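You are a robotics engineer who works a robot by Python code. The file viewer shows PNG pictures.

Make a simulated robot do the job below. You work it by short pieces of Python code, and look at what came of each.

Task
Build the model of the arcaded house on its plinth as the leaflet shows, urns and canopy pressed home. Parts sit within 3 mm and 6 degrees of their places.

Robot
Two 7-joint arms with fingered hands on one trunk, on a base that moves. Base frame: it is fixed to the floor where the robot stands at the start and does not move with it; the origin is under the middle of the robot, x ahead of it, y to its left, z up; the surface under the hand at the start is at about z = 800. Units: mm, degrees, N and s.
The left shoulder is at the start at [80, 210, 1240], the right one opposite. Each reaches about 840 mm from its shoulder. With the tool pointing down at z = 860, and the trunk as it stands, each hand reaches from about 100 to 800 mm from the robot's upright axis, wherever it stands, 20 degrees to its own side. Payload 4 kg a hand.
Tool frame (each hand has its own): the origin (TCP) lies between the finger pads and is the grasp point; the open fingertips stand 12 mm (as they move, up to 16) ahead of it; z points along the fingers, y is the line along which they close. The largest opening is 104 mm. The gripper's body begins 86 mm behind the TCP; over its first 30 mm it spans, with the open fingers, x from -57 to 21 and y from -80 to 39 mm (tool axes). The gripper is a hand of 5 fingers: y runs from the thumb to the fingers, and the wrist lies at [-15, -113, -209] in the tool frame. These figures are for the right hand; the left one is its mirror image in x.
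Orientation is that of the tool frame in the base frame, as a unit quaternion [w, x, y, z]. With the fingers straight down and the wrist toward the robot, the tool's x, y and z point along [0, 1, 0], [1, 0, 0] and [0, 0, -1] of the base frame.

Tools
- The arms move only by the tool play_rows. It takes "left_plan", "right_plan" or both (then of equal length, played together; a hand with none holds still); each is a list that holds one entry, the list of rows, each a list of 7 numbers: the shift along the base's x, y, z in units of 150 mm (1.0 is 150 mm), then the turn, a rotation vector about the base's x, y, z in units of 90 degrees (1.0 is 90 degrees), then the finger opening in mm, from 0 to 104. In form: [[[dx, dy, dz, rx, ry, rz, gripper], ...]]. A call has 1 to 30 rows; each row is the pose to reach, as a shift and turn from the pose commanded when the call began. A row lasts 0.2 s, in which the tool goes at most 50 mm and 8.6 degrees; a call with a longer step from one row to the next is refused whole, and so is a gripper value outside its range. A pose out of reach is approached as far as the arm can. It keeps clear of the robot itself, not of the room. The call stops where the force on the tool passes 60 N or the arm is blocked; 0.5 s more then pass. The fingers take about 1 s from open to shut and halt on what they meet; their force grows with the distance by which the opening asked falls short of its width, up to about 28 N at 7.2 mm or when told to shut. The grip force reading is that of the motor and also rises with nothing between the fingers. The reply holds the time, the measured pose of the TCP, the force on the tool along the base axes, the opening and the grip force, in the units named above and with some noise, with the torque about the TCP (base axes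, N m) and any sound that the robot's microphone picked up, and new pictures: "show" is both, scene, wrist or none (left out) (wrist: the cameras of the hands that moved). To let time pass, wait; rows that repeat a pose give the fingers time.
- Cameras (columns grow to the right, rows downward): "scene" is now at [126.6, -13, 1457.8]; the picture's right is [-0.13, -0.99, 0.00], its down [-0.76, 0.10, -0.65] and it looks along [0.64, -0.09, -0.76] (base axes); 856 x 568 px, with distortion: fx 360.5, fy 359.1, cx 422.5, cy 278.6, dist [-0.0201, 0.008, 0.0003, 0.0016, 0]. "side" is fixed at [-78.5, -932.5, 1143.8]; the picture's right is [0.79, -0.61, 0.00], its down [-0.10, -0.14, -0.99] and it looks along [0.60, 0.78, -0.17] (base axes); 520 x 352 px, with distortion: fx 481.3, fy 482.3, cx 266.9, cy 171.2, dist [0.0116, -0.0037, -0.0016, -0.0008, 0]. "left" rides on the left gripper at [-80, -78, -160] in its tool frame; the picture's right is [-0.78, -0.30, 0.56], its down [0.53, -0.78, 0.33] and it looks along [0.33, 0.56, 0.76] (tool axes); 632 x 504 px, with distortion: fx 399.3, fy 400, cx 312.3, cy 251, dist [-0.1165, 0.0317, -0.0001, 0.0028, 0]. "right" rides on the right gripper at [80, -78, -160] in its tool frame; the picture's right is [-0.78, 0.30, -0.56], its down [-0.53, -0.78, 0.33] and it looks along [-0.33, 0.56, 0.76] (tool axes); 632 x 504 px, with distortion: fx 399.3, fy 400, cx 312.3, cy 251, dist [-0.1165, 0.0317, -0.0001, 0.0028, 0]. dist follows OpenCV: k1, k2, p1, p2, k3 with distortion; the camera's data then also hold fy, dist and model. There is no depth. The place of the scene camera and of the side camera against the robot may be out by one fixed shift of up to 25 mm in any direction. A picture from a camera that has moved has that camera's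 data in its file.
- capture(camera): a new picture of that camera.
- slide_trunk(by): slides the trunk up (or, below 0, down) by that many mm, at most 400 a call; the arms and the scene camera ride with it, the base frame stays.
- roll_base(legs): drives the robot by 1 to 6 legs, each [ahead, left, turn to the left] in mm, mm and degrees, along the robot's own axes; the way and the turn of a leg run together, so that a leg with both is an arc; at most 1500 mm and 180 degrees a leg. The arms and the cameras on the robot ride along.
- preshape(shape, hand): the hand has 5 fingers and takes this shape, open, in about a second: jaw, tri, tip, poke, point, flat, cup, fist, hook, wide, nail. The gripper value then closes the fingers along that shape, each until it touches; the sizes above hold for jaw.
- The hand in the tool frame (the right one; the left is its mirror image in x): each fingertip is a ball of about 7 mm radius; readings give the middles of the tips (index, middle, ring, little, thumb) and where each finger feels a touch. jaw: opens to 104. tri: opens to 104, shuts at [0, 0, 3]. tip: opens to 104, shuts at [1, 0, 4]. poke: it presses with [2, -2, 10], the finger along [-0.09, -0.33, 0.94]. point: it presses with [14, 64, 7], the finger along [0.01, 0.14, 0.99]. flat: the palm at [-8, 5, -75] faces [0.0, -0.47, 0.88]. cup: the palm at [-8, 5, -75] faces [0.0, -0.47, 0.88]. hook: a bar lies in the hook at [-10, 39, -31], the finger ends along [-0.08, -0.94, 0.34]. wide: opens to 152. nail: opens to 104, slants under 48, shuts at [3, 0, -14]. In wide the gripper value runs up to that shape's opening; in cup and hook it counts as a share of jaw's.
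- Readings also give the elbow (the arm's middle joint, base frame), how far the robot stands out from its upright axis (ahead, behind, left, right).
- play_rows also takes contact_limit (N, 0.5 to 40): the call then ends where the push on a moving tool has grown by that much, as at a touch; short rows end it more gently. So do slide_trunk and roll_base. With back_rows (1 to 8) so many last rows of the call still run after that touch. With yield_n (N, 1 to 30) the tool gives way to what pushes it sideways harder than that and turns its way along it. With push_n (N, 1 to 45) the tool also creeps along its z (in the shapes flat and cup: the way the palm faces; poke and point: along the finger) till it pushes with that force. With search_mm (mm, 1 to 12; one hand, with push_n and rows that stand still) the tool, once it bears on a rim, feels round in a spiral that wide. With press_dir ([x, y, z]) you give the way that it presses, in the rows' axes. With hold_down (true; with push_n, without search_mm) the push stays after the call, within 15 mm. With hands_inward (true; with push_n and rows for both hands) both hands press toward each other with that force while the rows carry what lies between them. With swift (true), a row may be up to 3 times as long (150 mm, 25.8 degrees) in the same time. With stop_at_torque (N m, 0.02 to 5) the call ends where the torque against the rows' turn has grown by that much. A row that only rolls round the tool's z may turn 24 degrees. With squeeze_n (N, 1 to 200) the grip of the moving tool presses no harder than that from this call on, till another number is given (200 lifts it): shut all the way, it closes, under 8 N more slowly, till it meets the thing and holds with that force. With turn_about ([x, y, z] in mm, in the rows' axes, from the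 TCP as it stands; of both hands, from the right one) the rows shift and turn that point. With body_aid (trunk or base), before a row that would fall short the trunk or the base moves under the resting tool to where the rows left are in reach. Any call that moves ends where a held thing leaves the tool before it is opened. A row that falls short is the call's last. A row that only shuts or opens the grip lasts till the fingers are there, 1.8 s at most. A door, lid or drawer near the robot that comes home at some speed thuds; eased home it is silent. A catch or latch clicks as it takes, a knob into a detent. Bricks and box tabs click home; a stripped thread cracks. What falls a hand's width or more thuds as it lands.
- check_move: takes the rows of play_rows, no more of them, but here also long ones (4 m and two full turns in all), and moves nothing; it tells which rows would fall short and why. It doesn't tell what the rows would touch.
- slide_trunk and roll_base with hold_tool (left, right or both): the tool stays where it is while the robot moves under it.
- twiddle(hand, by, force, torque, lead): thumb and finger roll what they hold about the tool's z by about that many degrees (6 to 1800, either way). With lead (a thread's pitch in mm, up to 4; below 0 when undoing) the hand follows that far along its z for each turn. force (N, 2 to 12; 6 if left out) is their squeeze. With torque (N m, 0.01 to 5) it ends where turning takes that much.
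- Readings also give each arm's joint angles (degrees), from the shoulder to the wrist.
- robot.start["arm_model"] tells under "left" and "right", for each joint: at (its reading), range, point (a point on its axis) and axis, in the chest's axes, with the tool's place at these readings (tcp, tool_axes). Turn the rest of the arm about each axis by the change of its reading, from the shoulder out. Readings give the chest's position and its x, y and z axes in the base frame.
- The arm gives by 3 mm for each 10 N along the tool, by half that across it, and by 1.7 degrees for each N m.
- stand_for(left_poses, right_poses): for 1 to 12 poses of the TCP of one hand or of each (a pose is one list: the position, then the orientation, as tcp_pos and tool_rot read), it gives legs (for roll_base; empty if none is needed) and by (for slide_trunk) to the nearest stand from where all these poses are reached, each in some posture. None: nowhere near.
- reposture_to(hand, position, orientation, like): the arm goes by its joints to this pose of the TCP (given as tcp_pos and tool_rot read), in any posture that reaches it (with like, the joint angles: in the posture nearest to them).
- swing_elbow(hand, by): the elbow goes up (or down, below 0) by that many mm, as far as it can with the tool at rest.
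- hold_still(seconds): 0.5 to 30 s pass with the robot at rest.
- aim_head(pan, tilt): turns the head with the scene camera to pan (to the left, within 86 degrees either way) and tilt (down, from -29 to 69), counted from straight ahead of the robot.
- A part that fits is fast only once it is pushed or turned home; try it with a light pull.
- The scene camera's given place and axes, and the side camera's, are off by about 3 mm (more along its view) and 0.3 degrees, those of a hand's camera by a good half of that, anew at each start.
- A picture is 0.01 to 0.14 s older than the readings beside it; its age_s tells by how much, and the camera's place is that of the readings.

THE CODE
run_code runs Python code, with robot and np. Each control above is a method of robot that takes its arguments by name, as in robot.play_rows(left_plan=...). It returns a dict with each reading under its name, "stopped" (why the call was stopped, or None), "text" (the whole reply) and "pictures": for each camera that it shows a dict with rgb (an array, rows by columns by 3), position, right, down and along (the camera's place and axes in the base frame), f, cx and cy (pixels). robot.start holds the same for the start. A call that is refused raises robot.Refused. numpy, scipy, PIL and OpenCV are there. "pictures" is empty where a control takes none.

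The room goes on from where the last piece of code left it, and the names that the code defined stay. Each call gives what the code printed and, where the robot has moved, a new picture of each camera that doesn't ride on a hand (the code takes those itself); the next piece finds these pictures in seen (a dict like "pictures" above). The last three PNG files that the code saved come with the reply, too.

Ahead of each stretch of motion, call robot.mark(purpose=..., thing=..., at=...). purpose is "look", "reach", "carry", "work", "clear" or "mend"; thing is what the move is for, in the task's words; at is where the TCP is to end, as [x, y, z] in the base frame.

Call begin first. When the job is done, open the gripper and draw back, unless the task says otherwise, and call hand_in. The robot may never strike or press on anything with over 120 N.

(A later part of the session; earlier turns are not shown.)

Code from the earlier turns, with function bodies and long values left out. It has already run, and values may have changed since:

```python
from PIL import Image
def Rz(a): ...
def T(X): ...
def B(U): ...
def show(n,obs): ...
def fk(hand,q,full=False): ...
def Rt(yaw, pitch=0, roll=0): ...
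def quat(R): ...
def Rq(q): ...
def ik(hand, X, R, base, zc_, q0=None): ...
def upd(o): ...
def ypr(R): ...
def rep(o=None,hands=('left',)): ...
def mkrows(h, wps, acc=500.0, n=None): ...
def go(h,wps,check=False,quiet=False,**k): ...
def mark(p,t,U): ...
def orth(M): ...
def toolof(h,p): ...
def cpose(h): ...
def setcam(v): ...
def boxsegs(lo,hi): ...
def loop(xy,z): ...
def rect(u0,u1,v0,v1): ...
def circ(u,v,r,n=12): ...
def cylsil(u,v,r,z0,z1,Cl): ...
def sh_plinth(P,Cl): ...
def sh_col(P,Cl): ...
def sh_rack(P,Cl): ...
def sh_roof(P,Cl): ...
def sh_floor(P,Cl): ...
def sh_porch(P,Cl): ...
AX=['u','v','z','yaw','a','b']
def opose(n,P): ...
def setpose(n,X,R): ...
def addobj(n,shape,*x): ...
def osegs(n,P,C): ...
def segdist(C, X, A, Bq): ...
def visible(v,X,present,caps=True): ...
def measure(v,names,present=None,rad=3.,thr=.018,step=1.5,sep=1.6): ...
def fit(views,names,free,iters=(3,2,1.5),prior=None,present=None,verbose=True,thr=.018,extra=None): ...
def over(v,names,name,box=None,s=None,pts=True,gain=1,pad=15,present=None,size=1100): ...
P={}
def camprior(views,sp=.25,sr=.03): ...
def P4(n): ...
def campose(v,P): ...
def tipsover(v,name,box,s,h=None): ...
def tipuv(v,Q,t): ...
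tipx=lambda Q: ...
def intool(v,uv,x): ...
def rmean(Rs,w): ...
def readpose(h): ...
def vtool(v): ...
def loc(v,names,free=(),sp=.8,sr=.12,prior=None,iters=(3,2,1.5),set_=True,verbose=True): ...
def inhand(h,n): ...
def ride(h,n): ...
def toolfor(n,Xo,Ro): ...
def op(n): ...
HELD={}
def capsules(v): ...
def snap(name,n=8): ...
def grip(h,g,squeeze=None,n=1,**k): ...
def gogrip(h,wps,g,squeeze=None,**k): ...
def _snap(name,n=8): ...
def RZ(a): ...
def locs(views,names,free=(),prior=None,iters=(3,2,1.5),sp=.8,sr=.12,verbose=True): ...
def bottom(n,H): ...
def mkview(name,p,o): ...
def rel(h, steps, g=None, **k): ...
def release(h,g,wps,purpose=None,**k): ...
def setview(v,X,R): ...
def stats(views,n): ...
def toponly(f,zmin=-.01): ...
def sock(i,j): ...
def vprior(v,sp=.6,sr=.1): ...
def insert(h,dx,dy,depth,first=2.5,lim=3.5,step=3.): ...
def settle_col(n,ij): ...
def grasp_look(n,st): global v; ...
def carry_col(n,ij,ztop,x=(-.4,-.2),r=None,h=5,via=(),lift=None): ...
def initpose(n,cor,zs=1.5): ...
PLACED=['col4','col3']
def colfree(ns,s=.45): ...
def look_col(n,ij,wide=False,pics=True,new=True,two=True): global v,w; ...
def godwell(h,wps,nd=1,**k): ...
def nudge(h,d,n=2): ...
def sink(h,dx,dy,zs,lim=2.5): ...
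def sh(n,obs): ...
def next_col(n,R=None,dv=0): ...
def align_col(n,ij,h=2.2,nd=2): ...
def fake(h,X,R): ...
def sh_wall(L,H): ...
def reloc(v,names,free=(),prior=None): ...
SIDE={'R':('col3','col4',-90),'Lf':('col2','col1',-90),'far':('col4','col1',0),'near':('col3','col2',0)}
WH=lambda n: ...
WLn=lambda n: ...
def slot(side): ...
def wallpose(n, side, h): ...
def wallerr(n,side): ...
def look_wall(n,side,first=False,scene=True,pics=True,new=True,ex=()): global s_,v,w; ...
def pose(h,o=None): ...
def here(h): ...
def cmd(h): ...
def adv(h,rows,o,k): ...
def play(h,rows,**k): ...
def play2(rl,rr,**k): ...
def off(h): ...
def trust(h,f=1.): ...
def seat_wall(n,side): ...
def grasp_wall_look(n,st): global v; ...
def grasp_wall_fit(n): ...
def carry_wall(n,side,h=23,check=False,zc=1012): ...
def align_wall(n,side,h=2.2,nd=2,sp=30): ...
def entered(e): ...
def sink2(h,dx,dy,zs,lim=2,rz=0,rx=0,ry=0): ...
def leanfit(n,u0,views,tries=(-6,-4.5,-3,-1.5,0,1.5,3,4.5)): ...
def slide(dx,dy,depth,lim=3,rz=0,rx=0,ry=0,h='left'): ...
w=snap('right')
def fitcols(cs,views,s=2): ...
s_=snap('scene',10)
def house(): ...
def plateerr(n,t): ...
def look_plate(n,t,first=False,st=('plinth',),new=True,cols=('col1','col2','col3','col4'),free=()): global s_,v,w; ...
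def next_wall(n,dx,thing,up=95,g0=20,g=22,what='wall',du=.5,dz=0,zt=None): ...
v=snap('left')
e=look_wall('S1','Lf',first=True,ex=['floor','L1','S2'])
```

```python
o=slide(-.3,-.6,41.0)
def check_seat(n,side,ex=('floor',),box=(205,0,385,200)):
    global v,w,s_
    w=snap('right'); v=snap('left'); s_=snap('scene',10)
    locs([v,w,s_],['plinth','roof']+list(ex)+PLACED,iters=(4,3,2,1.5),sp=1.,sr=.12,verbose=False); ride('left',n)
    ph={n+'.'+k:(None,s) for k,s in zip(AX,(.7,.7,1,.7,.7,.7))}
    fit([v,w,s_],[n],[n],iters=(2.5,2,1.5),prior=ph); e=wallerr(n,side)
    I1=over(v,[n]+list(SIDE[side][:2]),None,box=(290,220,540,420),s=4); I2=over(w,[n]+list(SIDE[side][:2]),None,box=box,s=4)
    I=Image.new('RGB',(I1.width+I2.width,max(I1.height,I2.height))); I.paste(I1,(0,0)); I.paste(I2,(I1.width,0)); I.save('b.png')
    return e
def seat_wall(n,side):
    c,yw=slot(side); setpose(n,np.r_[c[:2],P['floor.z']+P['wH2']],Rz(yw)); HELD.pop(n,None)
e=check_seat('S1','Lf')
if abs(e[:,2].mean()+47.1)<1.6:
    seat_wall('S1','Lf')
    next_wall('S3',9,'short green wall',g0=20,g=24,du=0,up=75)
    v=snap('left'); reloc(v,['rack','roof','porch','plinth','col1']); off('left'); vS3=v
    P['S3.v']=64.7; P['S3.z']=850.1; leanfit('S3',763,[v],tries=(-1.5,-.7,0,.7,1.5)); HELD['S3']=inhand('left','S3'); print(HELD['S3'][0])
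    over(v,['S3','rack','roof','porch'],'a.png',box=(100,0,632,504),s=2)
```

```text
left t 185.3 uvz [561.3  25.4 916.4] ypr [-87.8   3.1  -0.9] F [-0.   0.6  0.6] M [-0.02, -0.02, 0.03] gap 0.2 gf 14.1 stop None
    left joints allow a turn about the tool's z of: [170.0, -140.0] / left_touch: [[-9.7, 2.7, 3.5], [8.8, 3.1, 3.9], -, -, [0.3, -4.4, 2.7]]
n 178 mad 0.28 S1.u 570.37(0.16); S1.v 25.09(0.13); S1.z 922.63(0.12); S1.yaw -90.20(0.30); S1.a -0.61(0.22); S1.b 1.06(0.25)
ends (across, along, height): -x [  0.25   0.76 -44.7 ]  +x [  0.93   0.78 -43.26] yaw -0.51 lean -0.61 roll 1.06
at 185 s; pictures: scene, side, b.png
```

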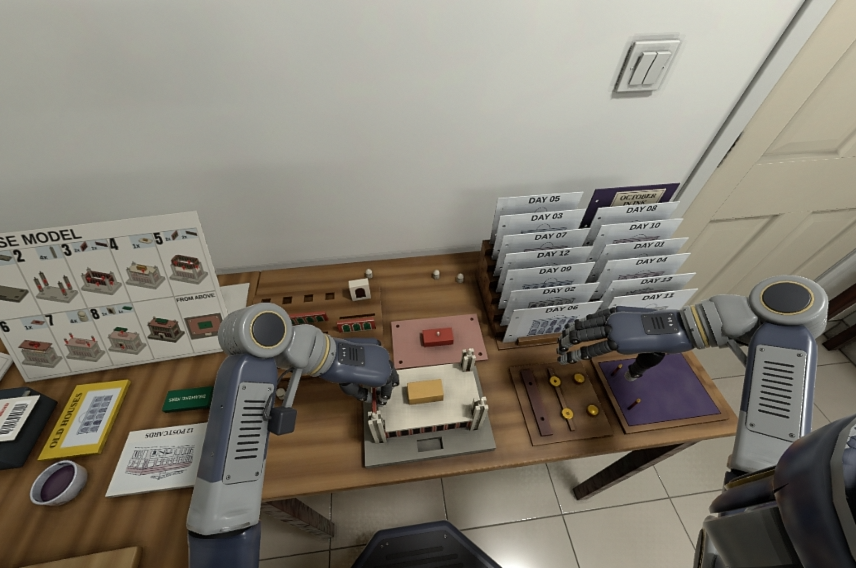

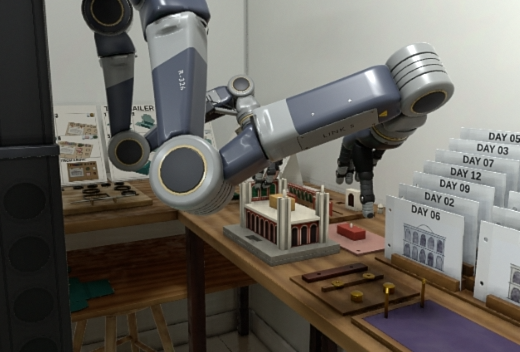

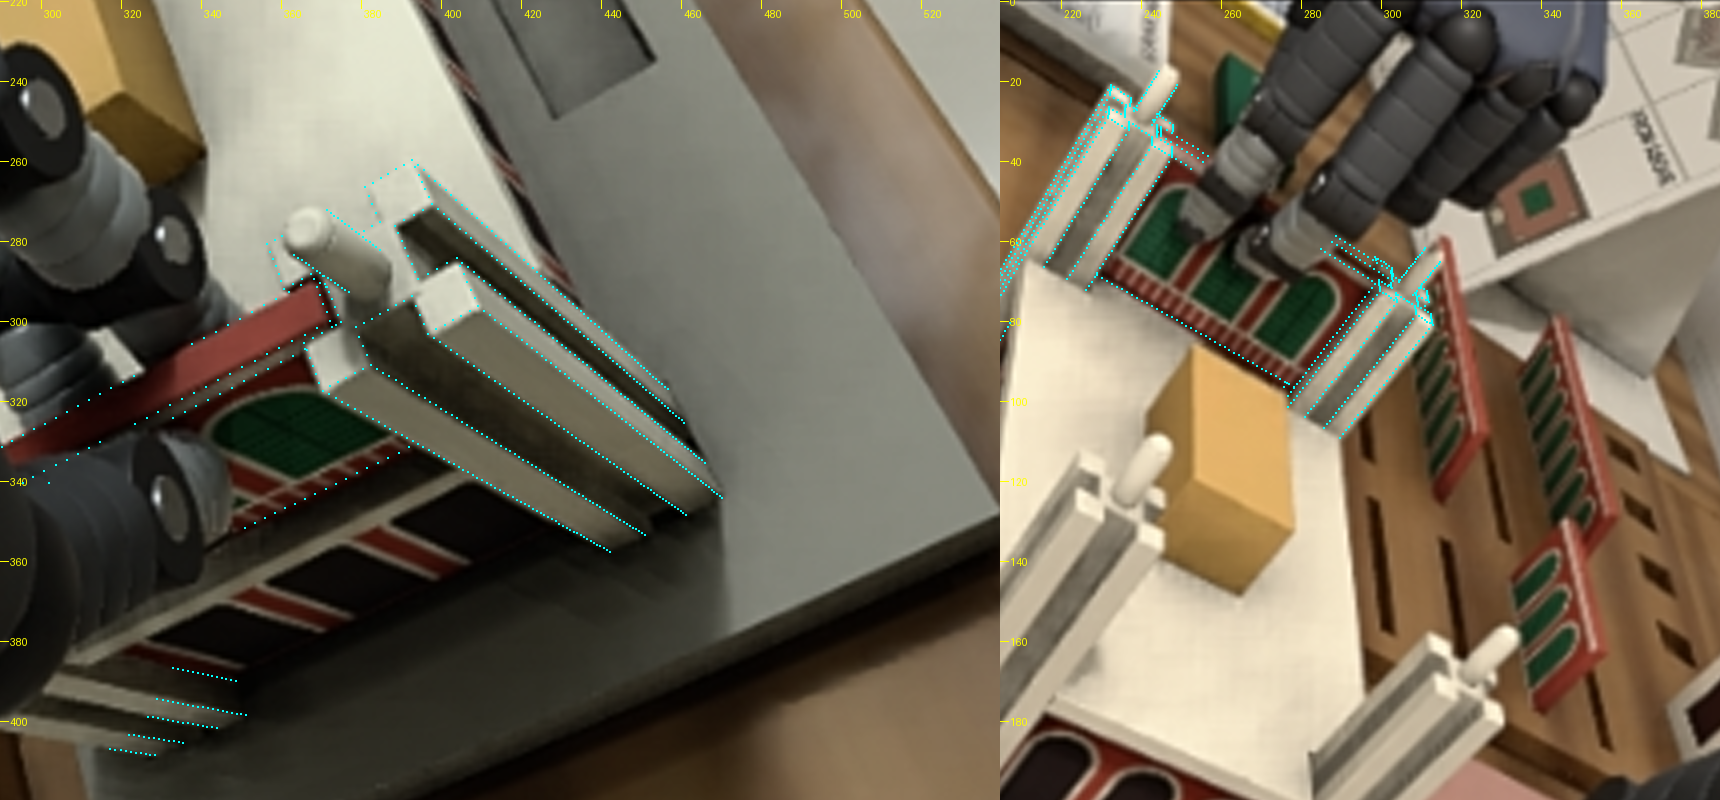

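```python
fit([v,w,s_],['floor'],['floor'],iters=(2,1.5),prior={'floor.'+k:(None,.7) for k in AX})
off('left')
o=sink2('left',-.4,.3,[.8,1.6,2.2,2.6,2.6],lim=2,ry=.6)
e=check_seat('S1','Lf')
```

```text
n 738 mad 0.21 floor.u 570.56(0.06); floor.v -59.90(0.07); floor.z 874.62(0.08); floor.yaw 0.09(0.08); floor.a -0.10(0.11); floor.b -0.05(0.06)
actual-cmd [-0.96  0.35  2.02] [ 0.25  0.18 -0.35]
left t 186.3 uvz [561.2  24.8 915.3] ypr [-87.8   3.   -1.3] F [-0.6  0.2  0.5] M [-0.02, -0.04, -0.01] gap 0.2 gf 13.6 stop stopped in row 3 (left hand): the force on the tool changed by as much as was asked; the commanded pose now lies on the row's line, as far along as the tool got
    left joints allow a turn about the tool's z of: [170.0, -140.0] / stopped in row 3 (left hand): the force on the tool changed by as much as was asked; the commanded pose now lies on the row's line, as far along as the tool got / left_touch: [[-8.6, 1.7, 4.2], [9.0, 3.2, 4.7], -, -, [-0.4, -3.5, 2.9]]
n 171 mad 0.20 S1.u 570.41(0.16); S1.v 25.40(0.14); S1.z 921.10(0.11); S1.yaw -90.70(0.30); S1.a -1.30(0.20); S1.b -0.38(0.23)
ends (across, along, height): -x [  0.11  -0.36 -45.25]  +x [  1.51  -0.34 -45.77] yaw -1.02 lean -1.30 roll -0.38
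at 186 s; pictures: scene, side, b.png
```

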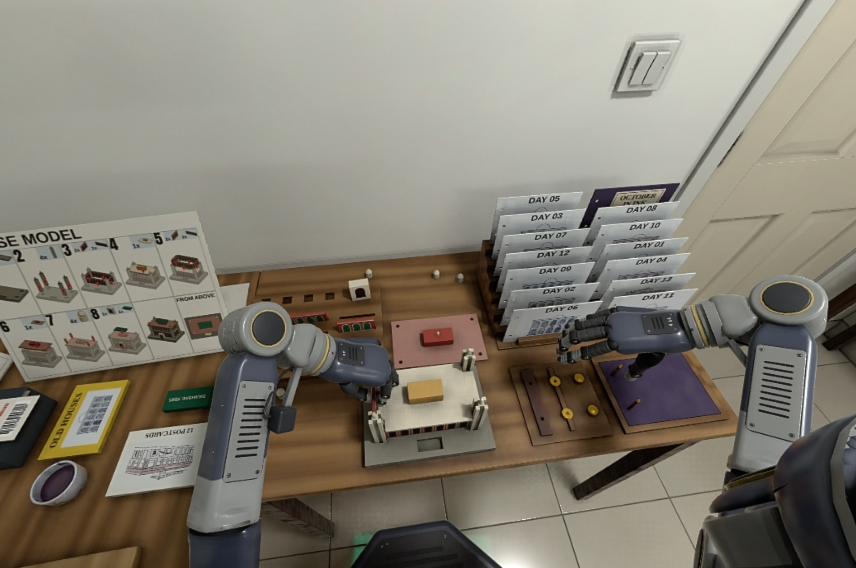

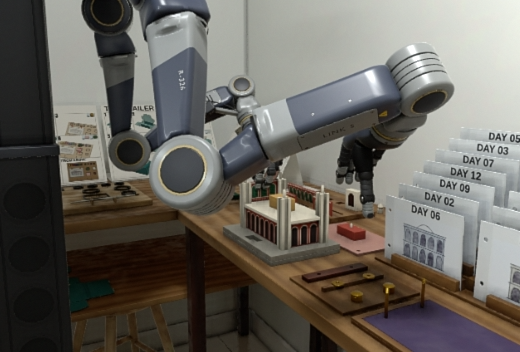

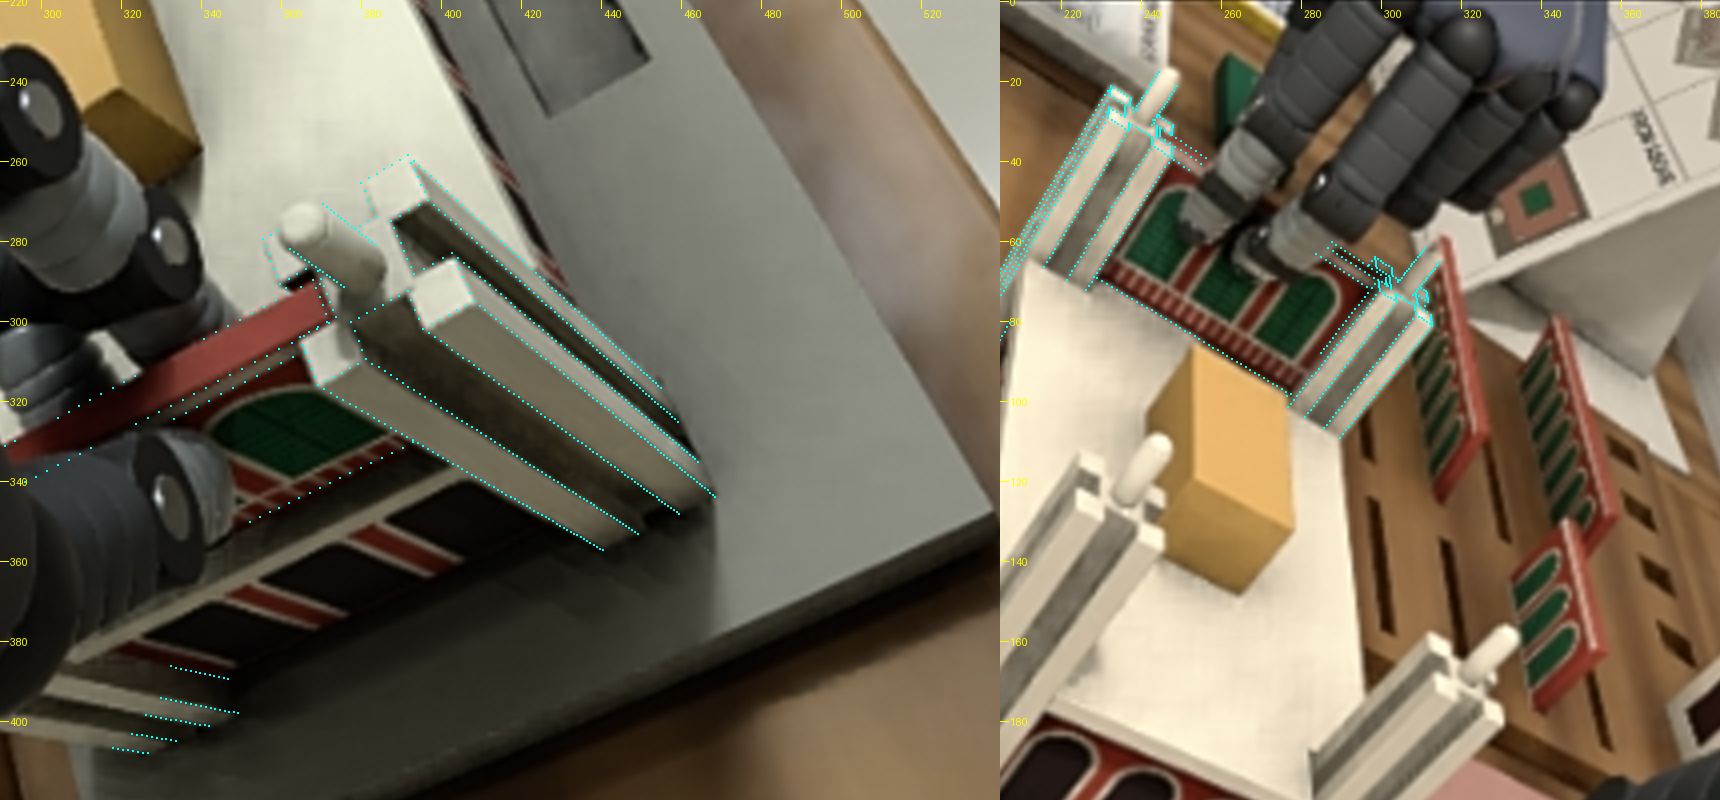

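```python
seat_wall('S1','Lf')
next_wall('S3',9,'short green wall',g0=20,g=24,du=0,up=75)
v=snap('left'); reloc(v,['rack','roof','porch','plinth','col1']); off('left'); vS3=v
P['S3.v']=64.7; P['S3.z']=850.1; leanfit('S3',763,[v],tries=(-1.5,-.7,0,.7,1.5)); HELD['S3']=inhand('left','S3'); print(HELD['S3'][0])
over(v,['S3','rack','roof','porch'],'a.png',box=(100,0,632,504),s=2)
w=snap('right'); s_=snap('scene',12); locs([w,s_],['plinth','roof','floor']+PLACED,verbose=False)
fit([w,s_],['S1'],['S1','wH2'],iters=(2,1.5),prior={'S1.v':(25.2,.4),'S1.a':(0,.5),'S1.yaw':(-89.7,.5),'wH2':(45.5,1)}); wallerr('S1','Lf')
over(w,['S1','col1','col2'],'b.png',box=(205,0,345,140),s=7)
```

```text
22
left t 193.8 uvz [763.3  56.  844.9] ypr [-0.  -0.1 -0.1] F [0.1 0.9 0.7] M [-0.01, -0.01, 0.02] gap 0.2 gf 14.1 stop None
    left joints allow a turn about the tool's z of: [110.0, -100.0] / left_touch: [[-9.4, 2.2, 5.2], [9.6, 3.0, 3.9], -, -, [0.6, -4.0, 3.0]]
[[-9.0, 7.0, 3.3], [8.7, 8.0, 3.9], [24.8, -7.3, -57.3], [36.7, -8.1, -64.0], [0.0, -8.9, 2.3]] [-0.35  0.23 -0.32]
 | n [289] mad [0.14]
   left tcp [763.07  56.11 845.53] shift [ 0.01  0.   -0.01] vs raw [0.26 0.23 0.02] ypr [ 0.09 -0.09 -0.13]
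actual-cmd [-0.1   0.46 -0.3 ] [-0.13  0.09  0.09]
S3 55.03 [762.06  64.61 850.1   -0.23  -1.4    0.03]
[ 8.49 -1.   -4.59]
n 198 mad 0.13 S1.u 572.31(0.85); S1.v 25.25(0.24); S1.z 921.24(0.14); S1.yaw -89.71(0.41); S1.a 0.28(0.37); S1.b -0.39(0.29); wH2 45.60(0.24)
ends (across, along, height): -x [ -0.29   1.55 -45.49]  +x [ -0.26   1.59 -46.02] yaw -0.02 lean 0.28 roll -0.39
at 194 s; pictures: scene, side, a.png, b.png
```

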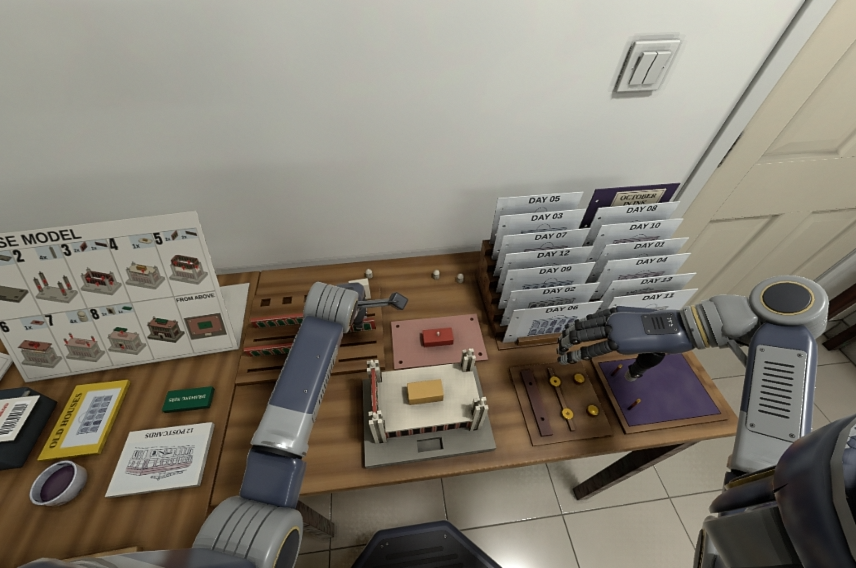

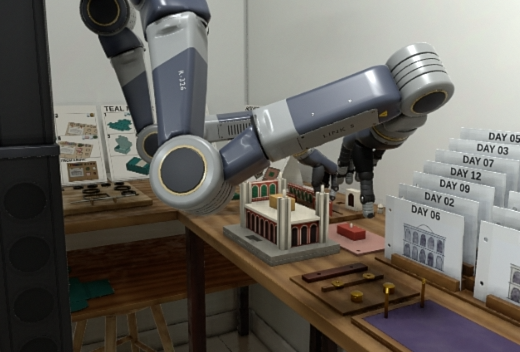

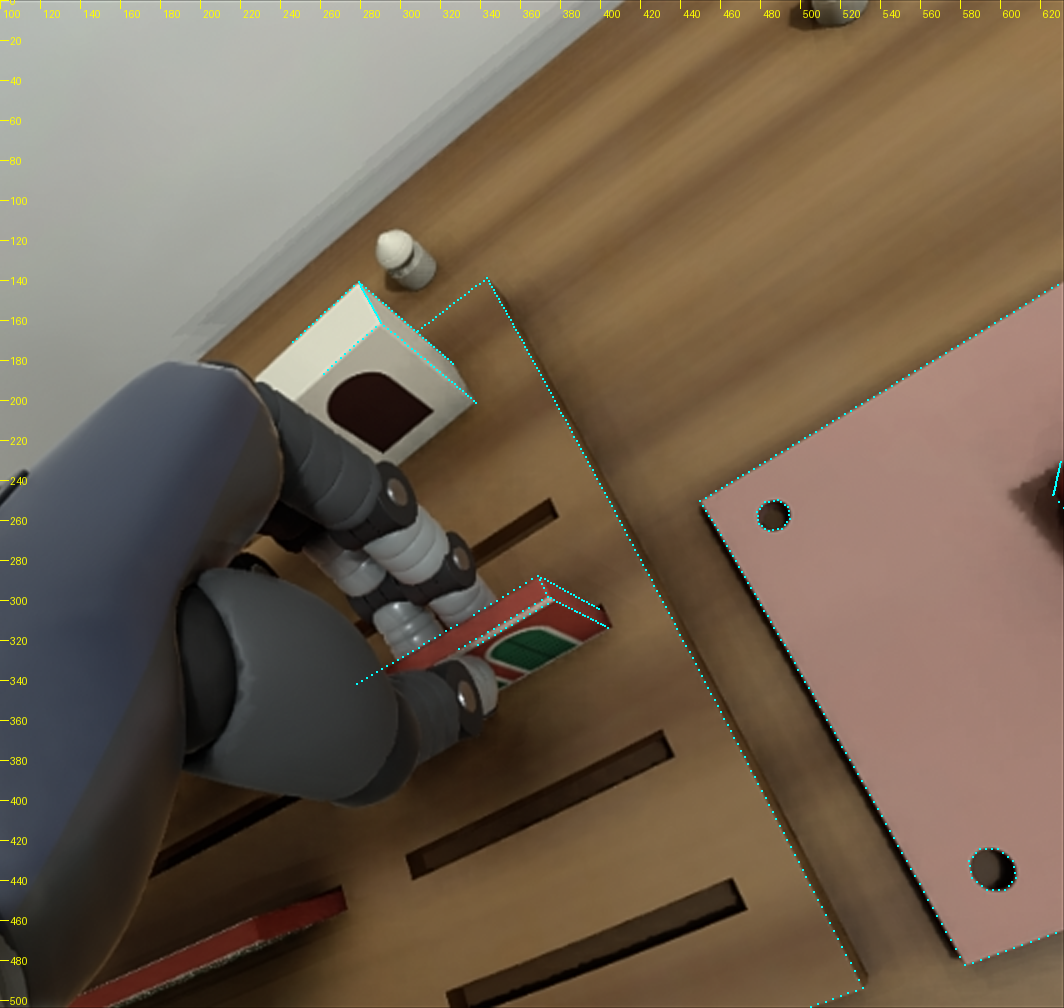

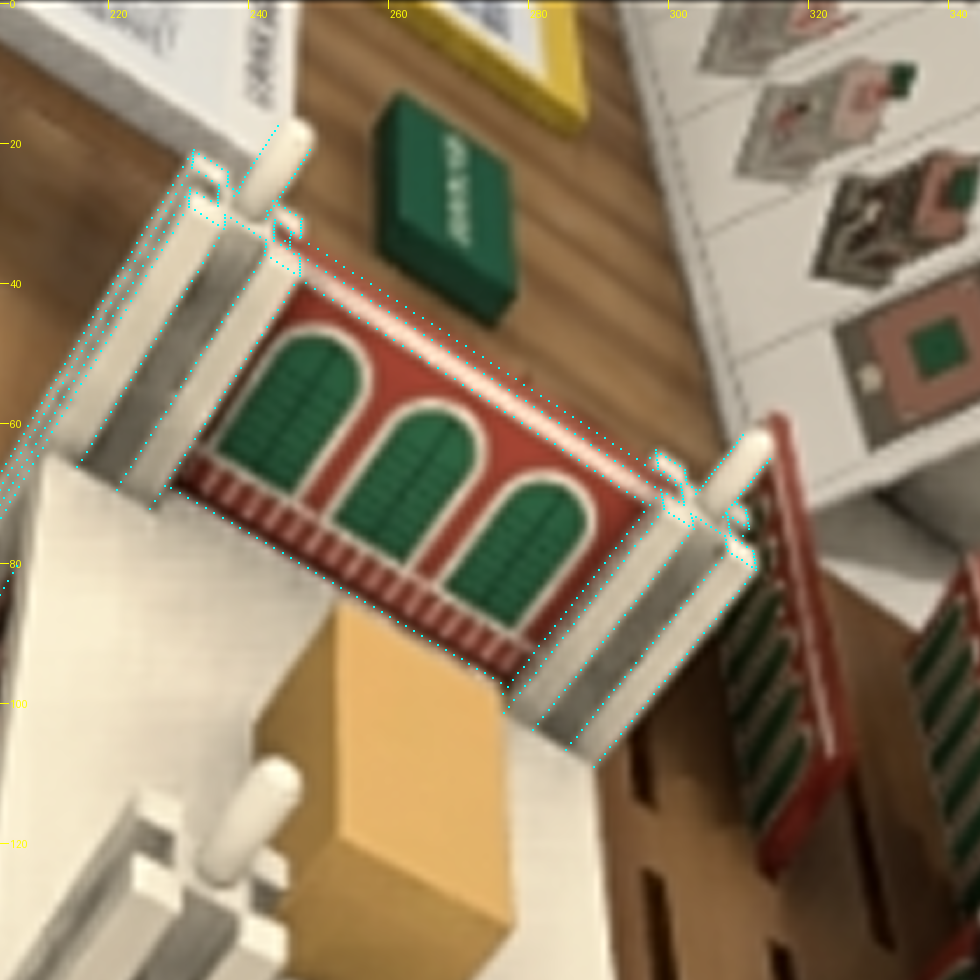

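```python
P['floor.z']=874.9; P['wH2']=45.7; P['S1.u']=570.5; P['S1.b']=0.
carry_wall('S3','R')
e=look_wall('S3','R',first=True,ex=['floor','L1','S2','S1']); off('left')
```

```text
left t 198.2 uvz [ 562.5 -144.1  984.2] ypr [-89.7  -1.6  -0.1] F [ 0.5  0.1 -0.2] M [0.03, 0.02, 0.03] gap 0.0 gf 14.3 stop None
    left joints allow a turn about the tool's z of: [150.0, -220.0] / left_mean force: [-0.14, 0.3, 0.02] / left_touch: [[-7.7, 1.9, 4.2], [9.3, 1.8, 4.0], -, -, [0.7, -4.5, 2.9]]
[ 0.25  1.   -1.53] [-32.6, 30.8, -8.3, 91.8, 30.5, -95.9, -38.9]
S3.u 570.97(0.12); S3.v -143.29(0.15); S3.z 990.26(0.14); S3.yaw -91.35(0.19); S3.a 2.11(0.17); S3.b 0.89(0.15); col4.u 616.10(0.09); col4.v -144.64(0.09); col4.yaw -0.06(0.30); col3.u 526.19(0.06); col3.v -145.06(0.08); col3.yaw -0.35(0.21); col2.u 525.47(0.11); col2.v 24.94(0.15); col2.yaw 0.47(0.38); col1.u 615.41(0.15); col1.v 25.44(0.15); col1.yaw 0.10(0.40) | n [1016, 1525, 380] mad [0.21, 0.15, 0.16]
   left tcp [ 562.64 -143.59  985.85] shift [-0.02 -0.02  0.06] vs raw [-0.19  1.24  1.76] ypr [-89.65  -1.5    0.04]
   right tcp [ 545.89 -335.12  964.97] shift [ 0.   -0.09  0.08] vs raw [ 0.3  -0.12  0.66] ypr [72.15 13.96 -0.2 ]
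    left 126 mad 0.18
    right 179 mad 0.23
    scene 50 mad 0.26
ends (across, along, height): -x [-4.35  0.56 22.54]  +x [-2.1   0.62 23.62] yaw -1.62 lean 2.11 roll 0.89
inhand [ 8.33 -0.37 -4.4 ]
actual-cmd [0.05 2.24 0.22] [ 0.01 -0.2  -0.13]
at 198 s; pictures: scene, side, a.png
```

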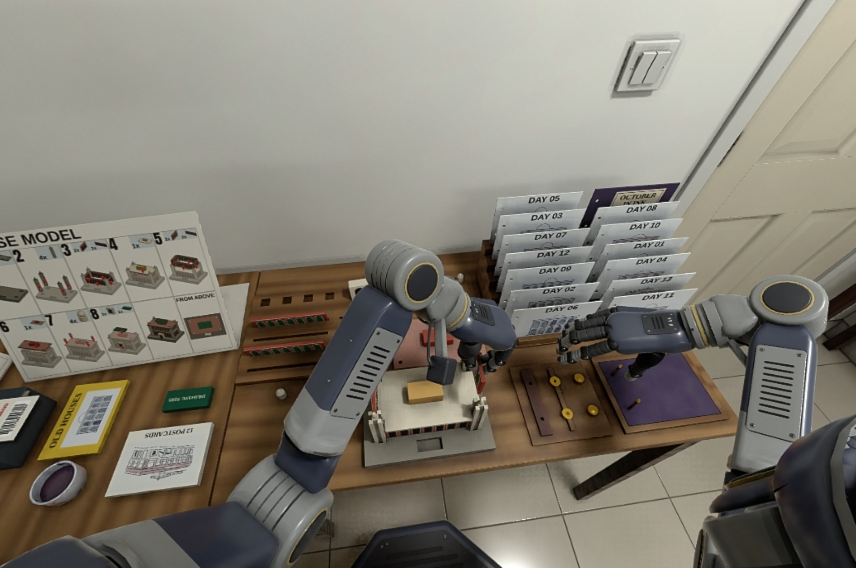

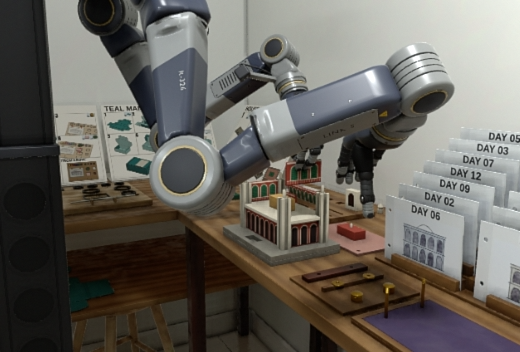

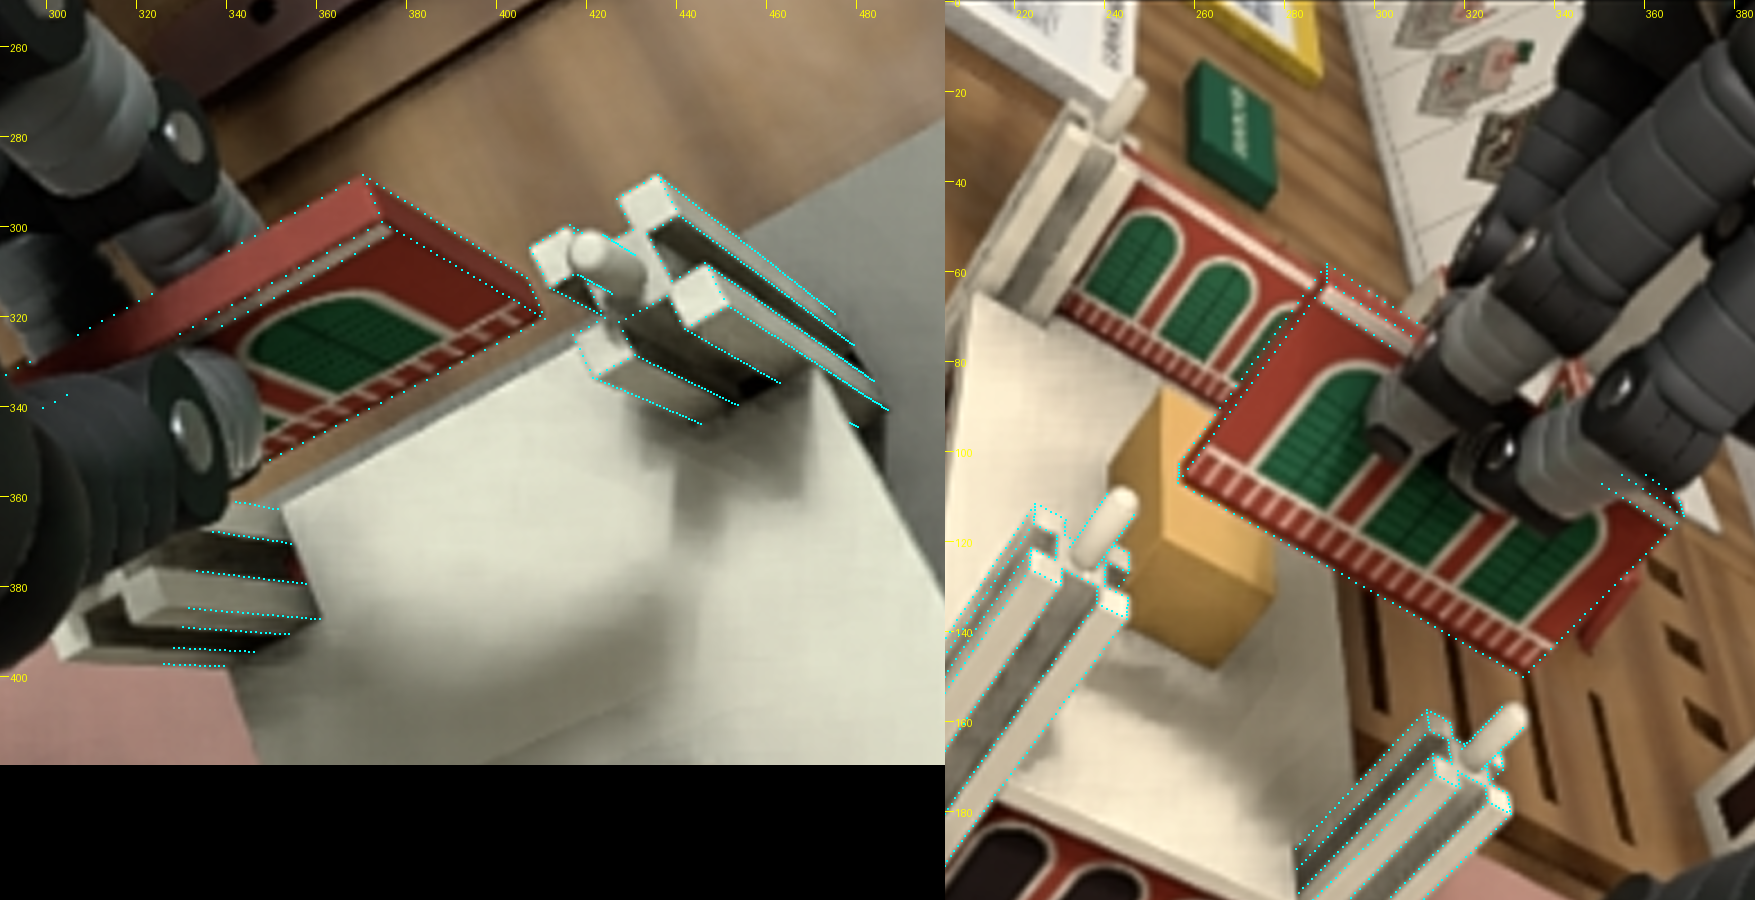

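```python
trust('left',.6)
align_wall('S3','R')
e=look_wall('S3','R',first=True,ex=['floor','L1','S2','S1']); off('left')
```

```text
left t 199.7 uvz [ 562.1 -145.7  964.9] ypr [-88.    0.6  -1.1] F [-0.   0.7  0.4] M [0.01, -0.03, -0.02] gap 0.0 gf 14.4 stop None
    left joints allow a turn about the tool's z of: [150.0, -220.0] / left_mean force: [0.17, -0.1, -0.79] / left_touch: [[-8.3, 0.3, 4.3], [9.6, 2.2, 3.6], -, -, [-0.2, -3.9, 3.6]]
target [ 562.76 -145.55  965.15] [-88.02   0.59  -0.91]
S3.u 570.57(0.12); S3.v -143.67(0.14); S3.z 969.19(0.13); S3.yaw -90.21(0.21); S3.a -0.23(0.17); S3.b 0.74(0.16); col4.u 616.16(0.09); col4.v -144.63(0.10); col4.yaw -0.09(0.32); col3.u 526.20(0.06); col3.v -145.06(0.08); col3.yaw -0.28(0.20); col2.u 525.47(0.11); col2.v 24.94(0.15); col2.yaw 0.42(0.38); col1.u 615.44(0.13); col1.v 25.43(0.15); col1.yaw 0.13(0.39) | n [941, 1487, 345] mad [0.19, 0.14, 0.16]
   left tcp [ 562.18 -144.71  964.99] shift [ 0.02 -0.06 -0.03] vs raw [-0.55  0.57  0.26] ypr [-87.95   0.78  -1.02]
   right tcp [ 545.89 -335.24  965.04] shift [ 0.04 -0.04  0.01] vs raw [ 0.4  -0.21  0.69] ypr [72.16 13.96 -0.2 ]
    left 126 mad 0.19
    right 173 mad 0.20
    scene 44 mad 0.24
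ends (across, along, height): -x [-1.31 -0.03  1.54]  +x [-0.65  0.    2.42] yaw -0.49 lean -0.23 roll 0.74
inhand [ 8.35 -0.67 -4.36]
actual-cmd [-0.58  0.85 -0.17] [-0.19  0.1   0.07]
at 200 s; pictures: scene, side, a.png
```

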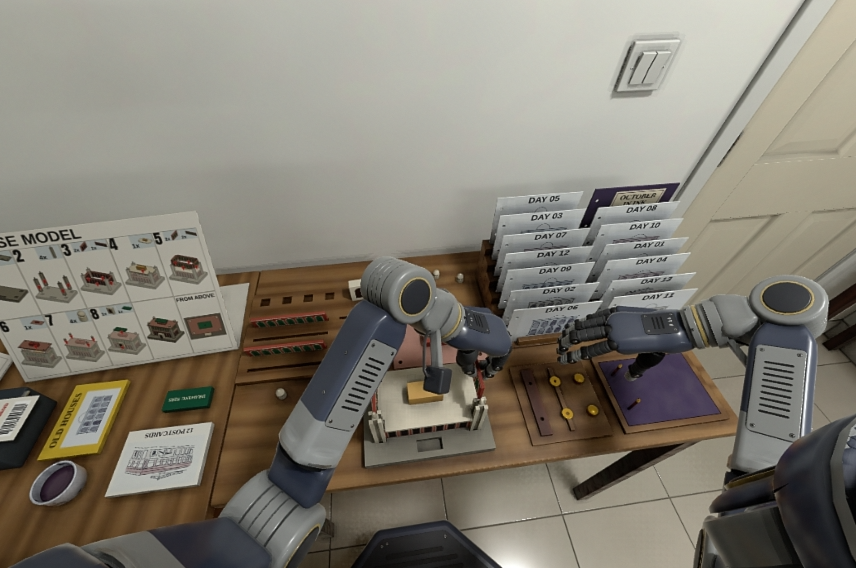

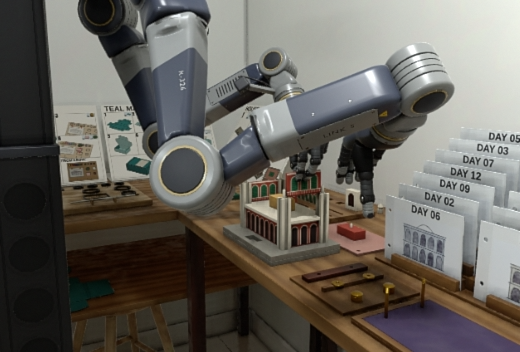

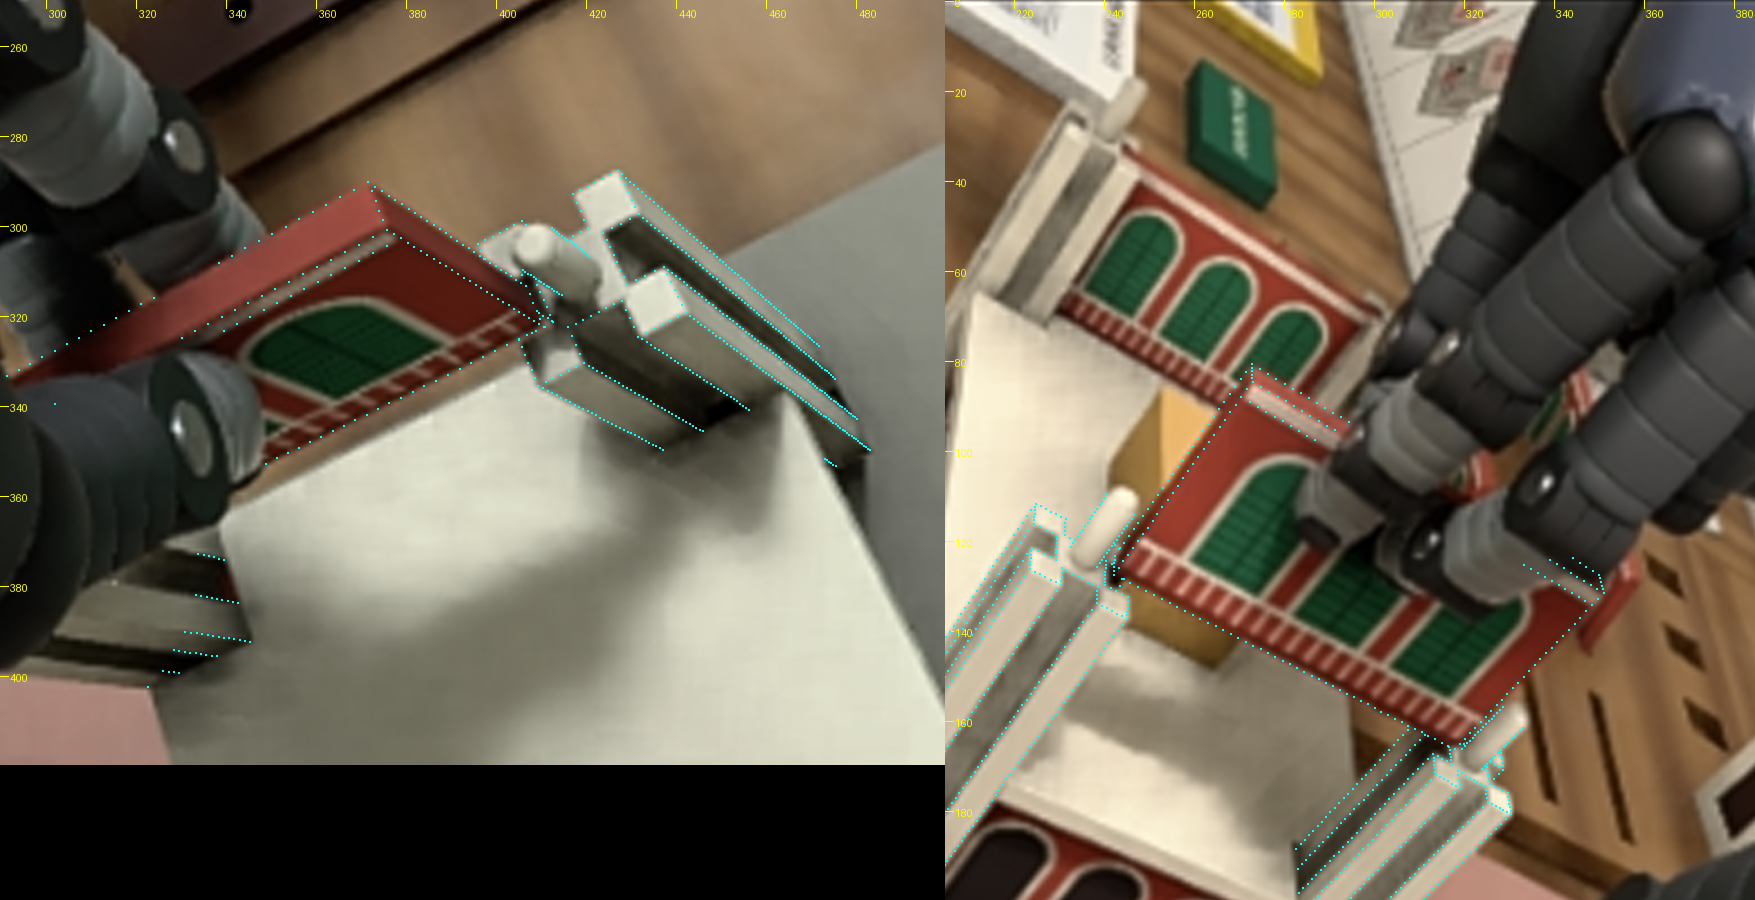

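```python
o=sink2('left',.35,-.95,[0,.3,1,2,3.2,4.6,6.2,8],lim=2,ry=.6,rz=.5)
e=look_wall('S3','R',first=True,ex=['floor','L1','S2','S1']); off('left'); print(entered(e))
```

```text
left t 201.8 uvz [ 563.3 -146.3  954.4] ypr [-87.5   0.5  -1.8] F [-1.5 -0.1 -1.3] M [-0.0, 0.02, -0.01] gap 0.0 gf 14.0 stop None
    left joints allow a turn about the tool's z of: [150.0, -220.0] / left_touch: [[-7.8, 1.2, 3.6], [9.3, 1.3, 4.0], -, -, [-0.4, -3.9, 2.7]]
S3.u 570.50(0.12); S3.v -144.63(0.14); S3.z 958.84(0.15); S3.yaw -90.75(0.22); S3.a 0.20(0.33); S3.b -0.59(0.20); col4.u 616.25(0.10); col4.v -144.70(0.12); col4.yaw -0.06(0.33); col3.u 525.82(0.06); col3.v -145.04(0.08); col3.yaw -0.28(0.22); col2.u 525.47(0.11); col2.v 24.94(0.15); col2.yaw 0.40(0.38); col1.u 615.45(0.12); col1.v 25.43(0.15); col1.yaw 0.13(0.38) | n [828, 1418, 339] mad [0.22, 0.16, 0.15]
   left tcp [ 562.07 -145.79  954.93] shift [-0.38 -0.    0.21] vs raw [-0.58  0.69  0.7 ] ypr [-87.41   0.69  -1.75]
   right tcp [ 546.21 -335.16  965.09] shift [-0.71 -0.27  0.37] vs raw [ 0.68 -0.15  0.74] ypr [72.19 13.94 -0.13]
    left 91 mad 0.19
    right 132 mad 0.12
    scene 39 mad 0.38
ends (across, along, height): -x [-1.06 -0.77 -7.92]  +x [ 0.25 -1.22 -8.83] yaw -0.96 lean 0.20 roll -0.59
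inhand [ 8.36 -0.73 -4.17]
actual-cmd [-1.04  0.71 -2.22] [-0.14  0.24  0.1 ]
True
at 202 s; pictures: scene, side, a.png
```

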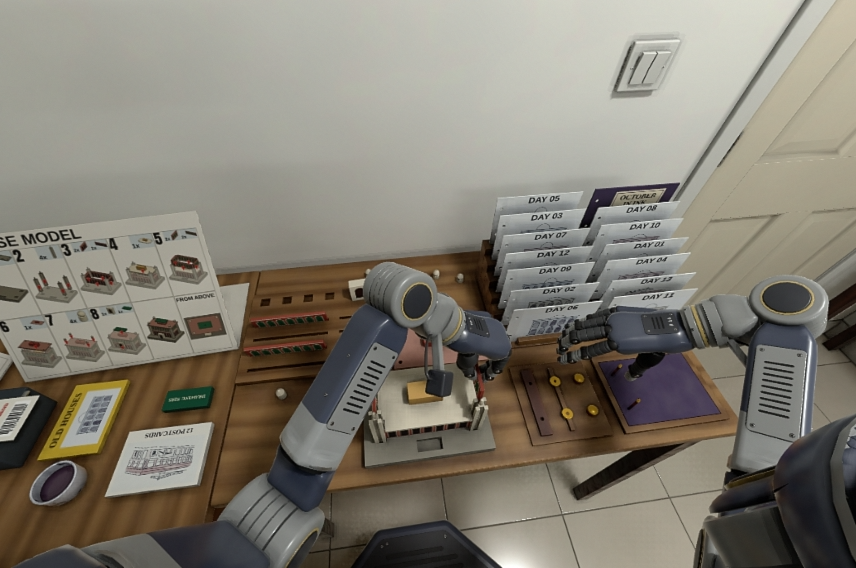

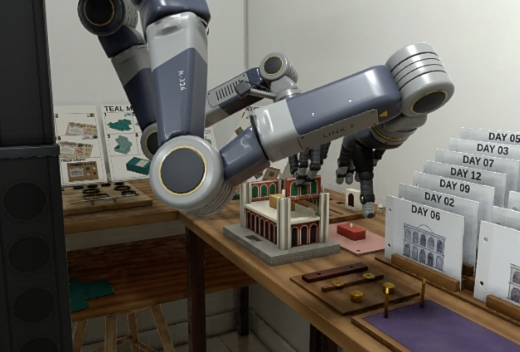

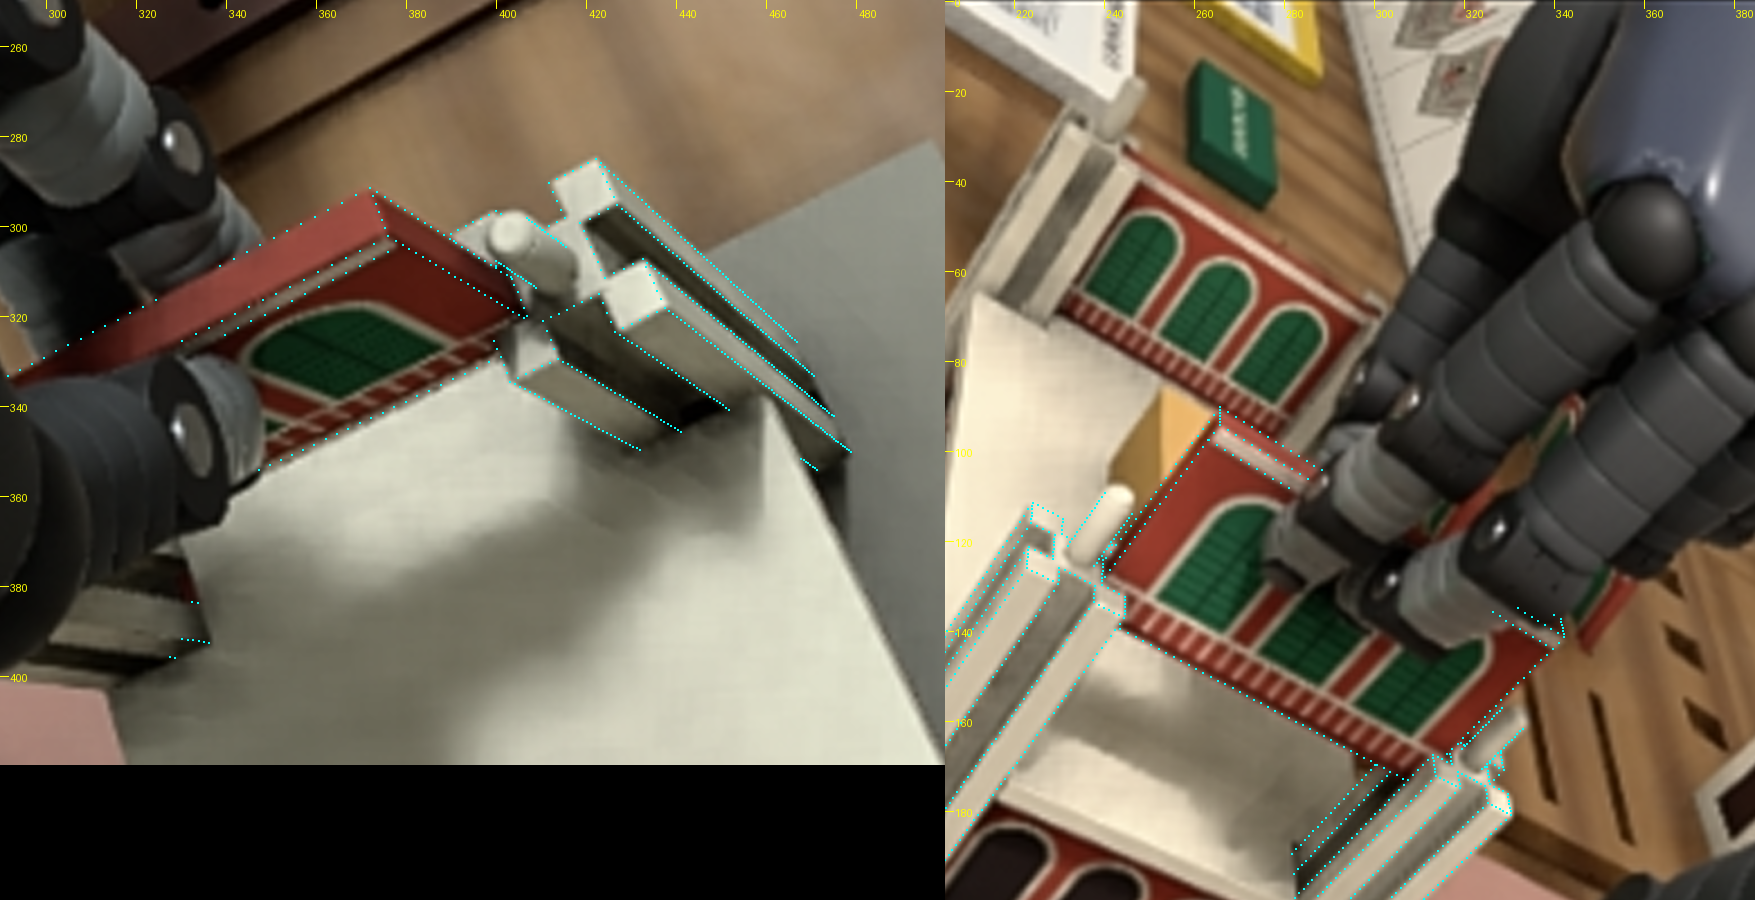

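```python
o=slide(.8,-.3,40.3,lim=2.5,rz=.9,ry=-.4)
P['col3.u']=526.2
e=check_seat('S3','R',box=(185,60,365,260))
```

```text
left t 204.2 uvz [ 563.3 -146.7  917.4] ypr [-86.5   0.5  -1.2] F [ 0.5 -0.2  0.4] M [0.04, 0.02, 0.01] gap 0.0 gf 13.5 stop None
    left joints allow a turn about the tool's z of: [140.0, -210.0] / left_touch: [[-8.0, 1.2, 4.1], [7.7, 1.9, 4.6], -, -, [0.4, -5.7, 3.3]]
n 149 mad 0.14 S3.u 570.43(0.16); S3.v -144.68(0.13); S3.z 921.21(0.13); S3.yaw -90.13(0.28); S3.a 0.40(0.23); S3.b 0.17(0.28)
ends (across, along, height): -x [ -0.75  -0.62 -46.06]  +x [ -0.28  -0.68 -45.94] yaw -0.35 lean 0.40 roll 0.17
at 204 s; pictures: scene, side, b.png
```

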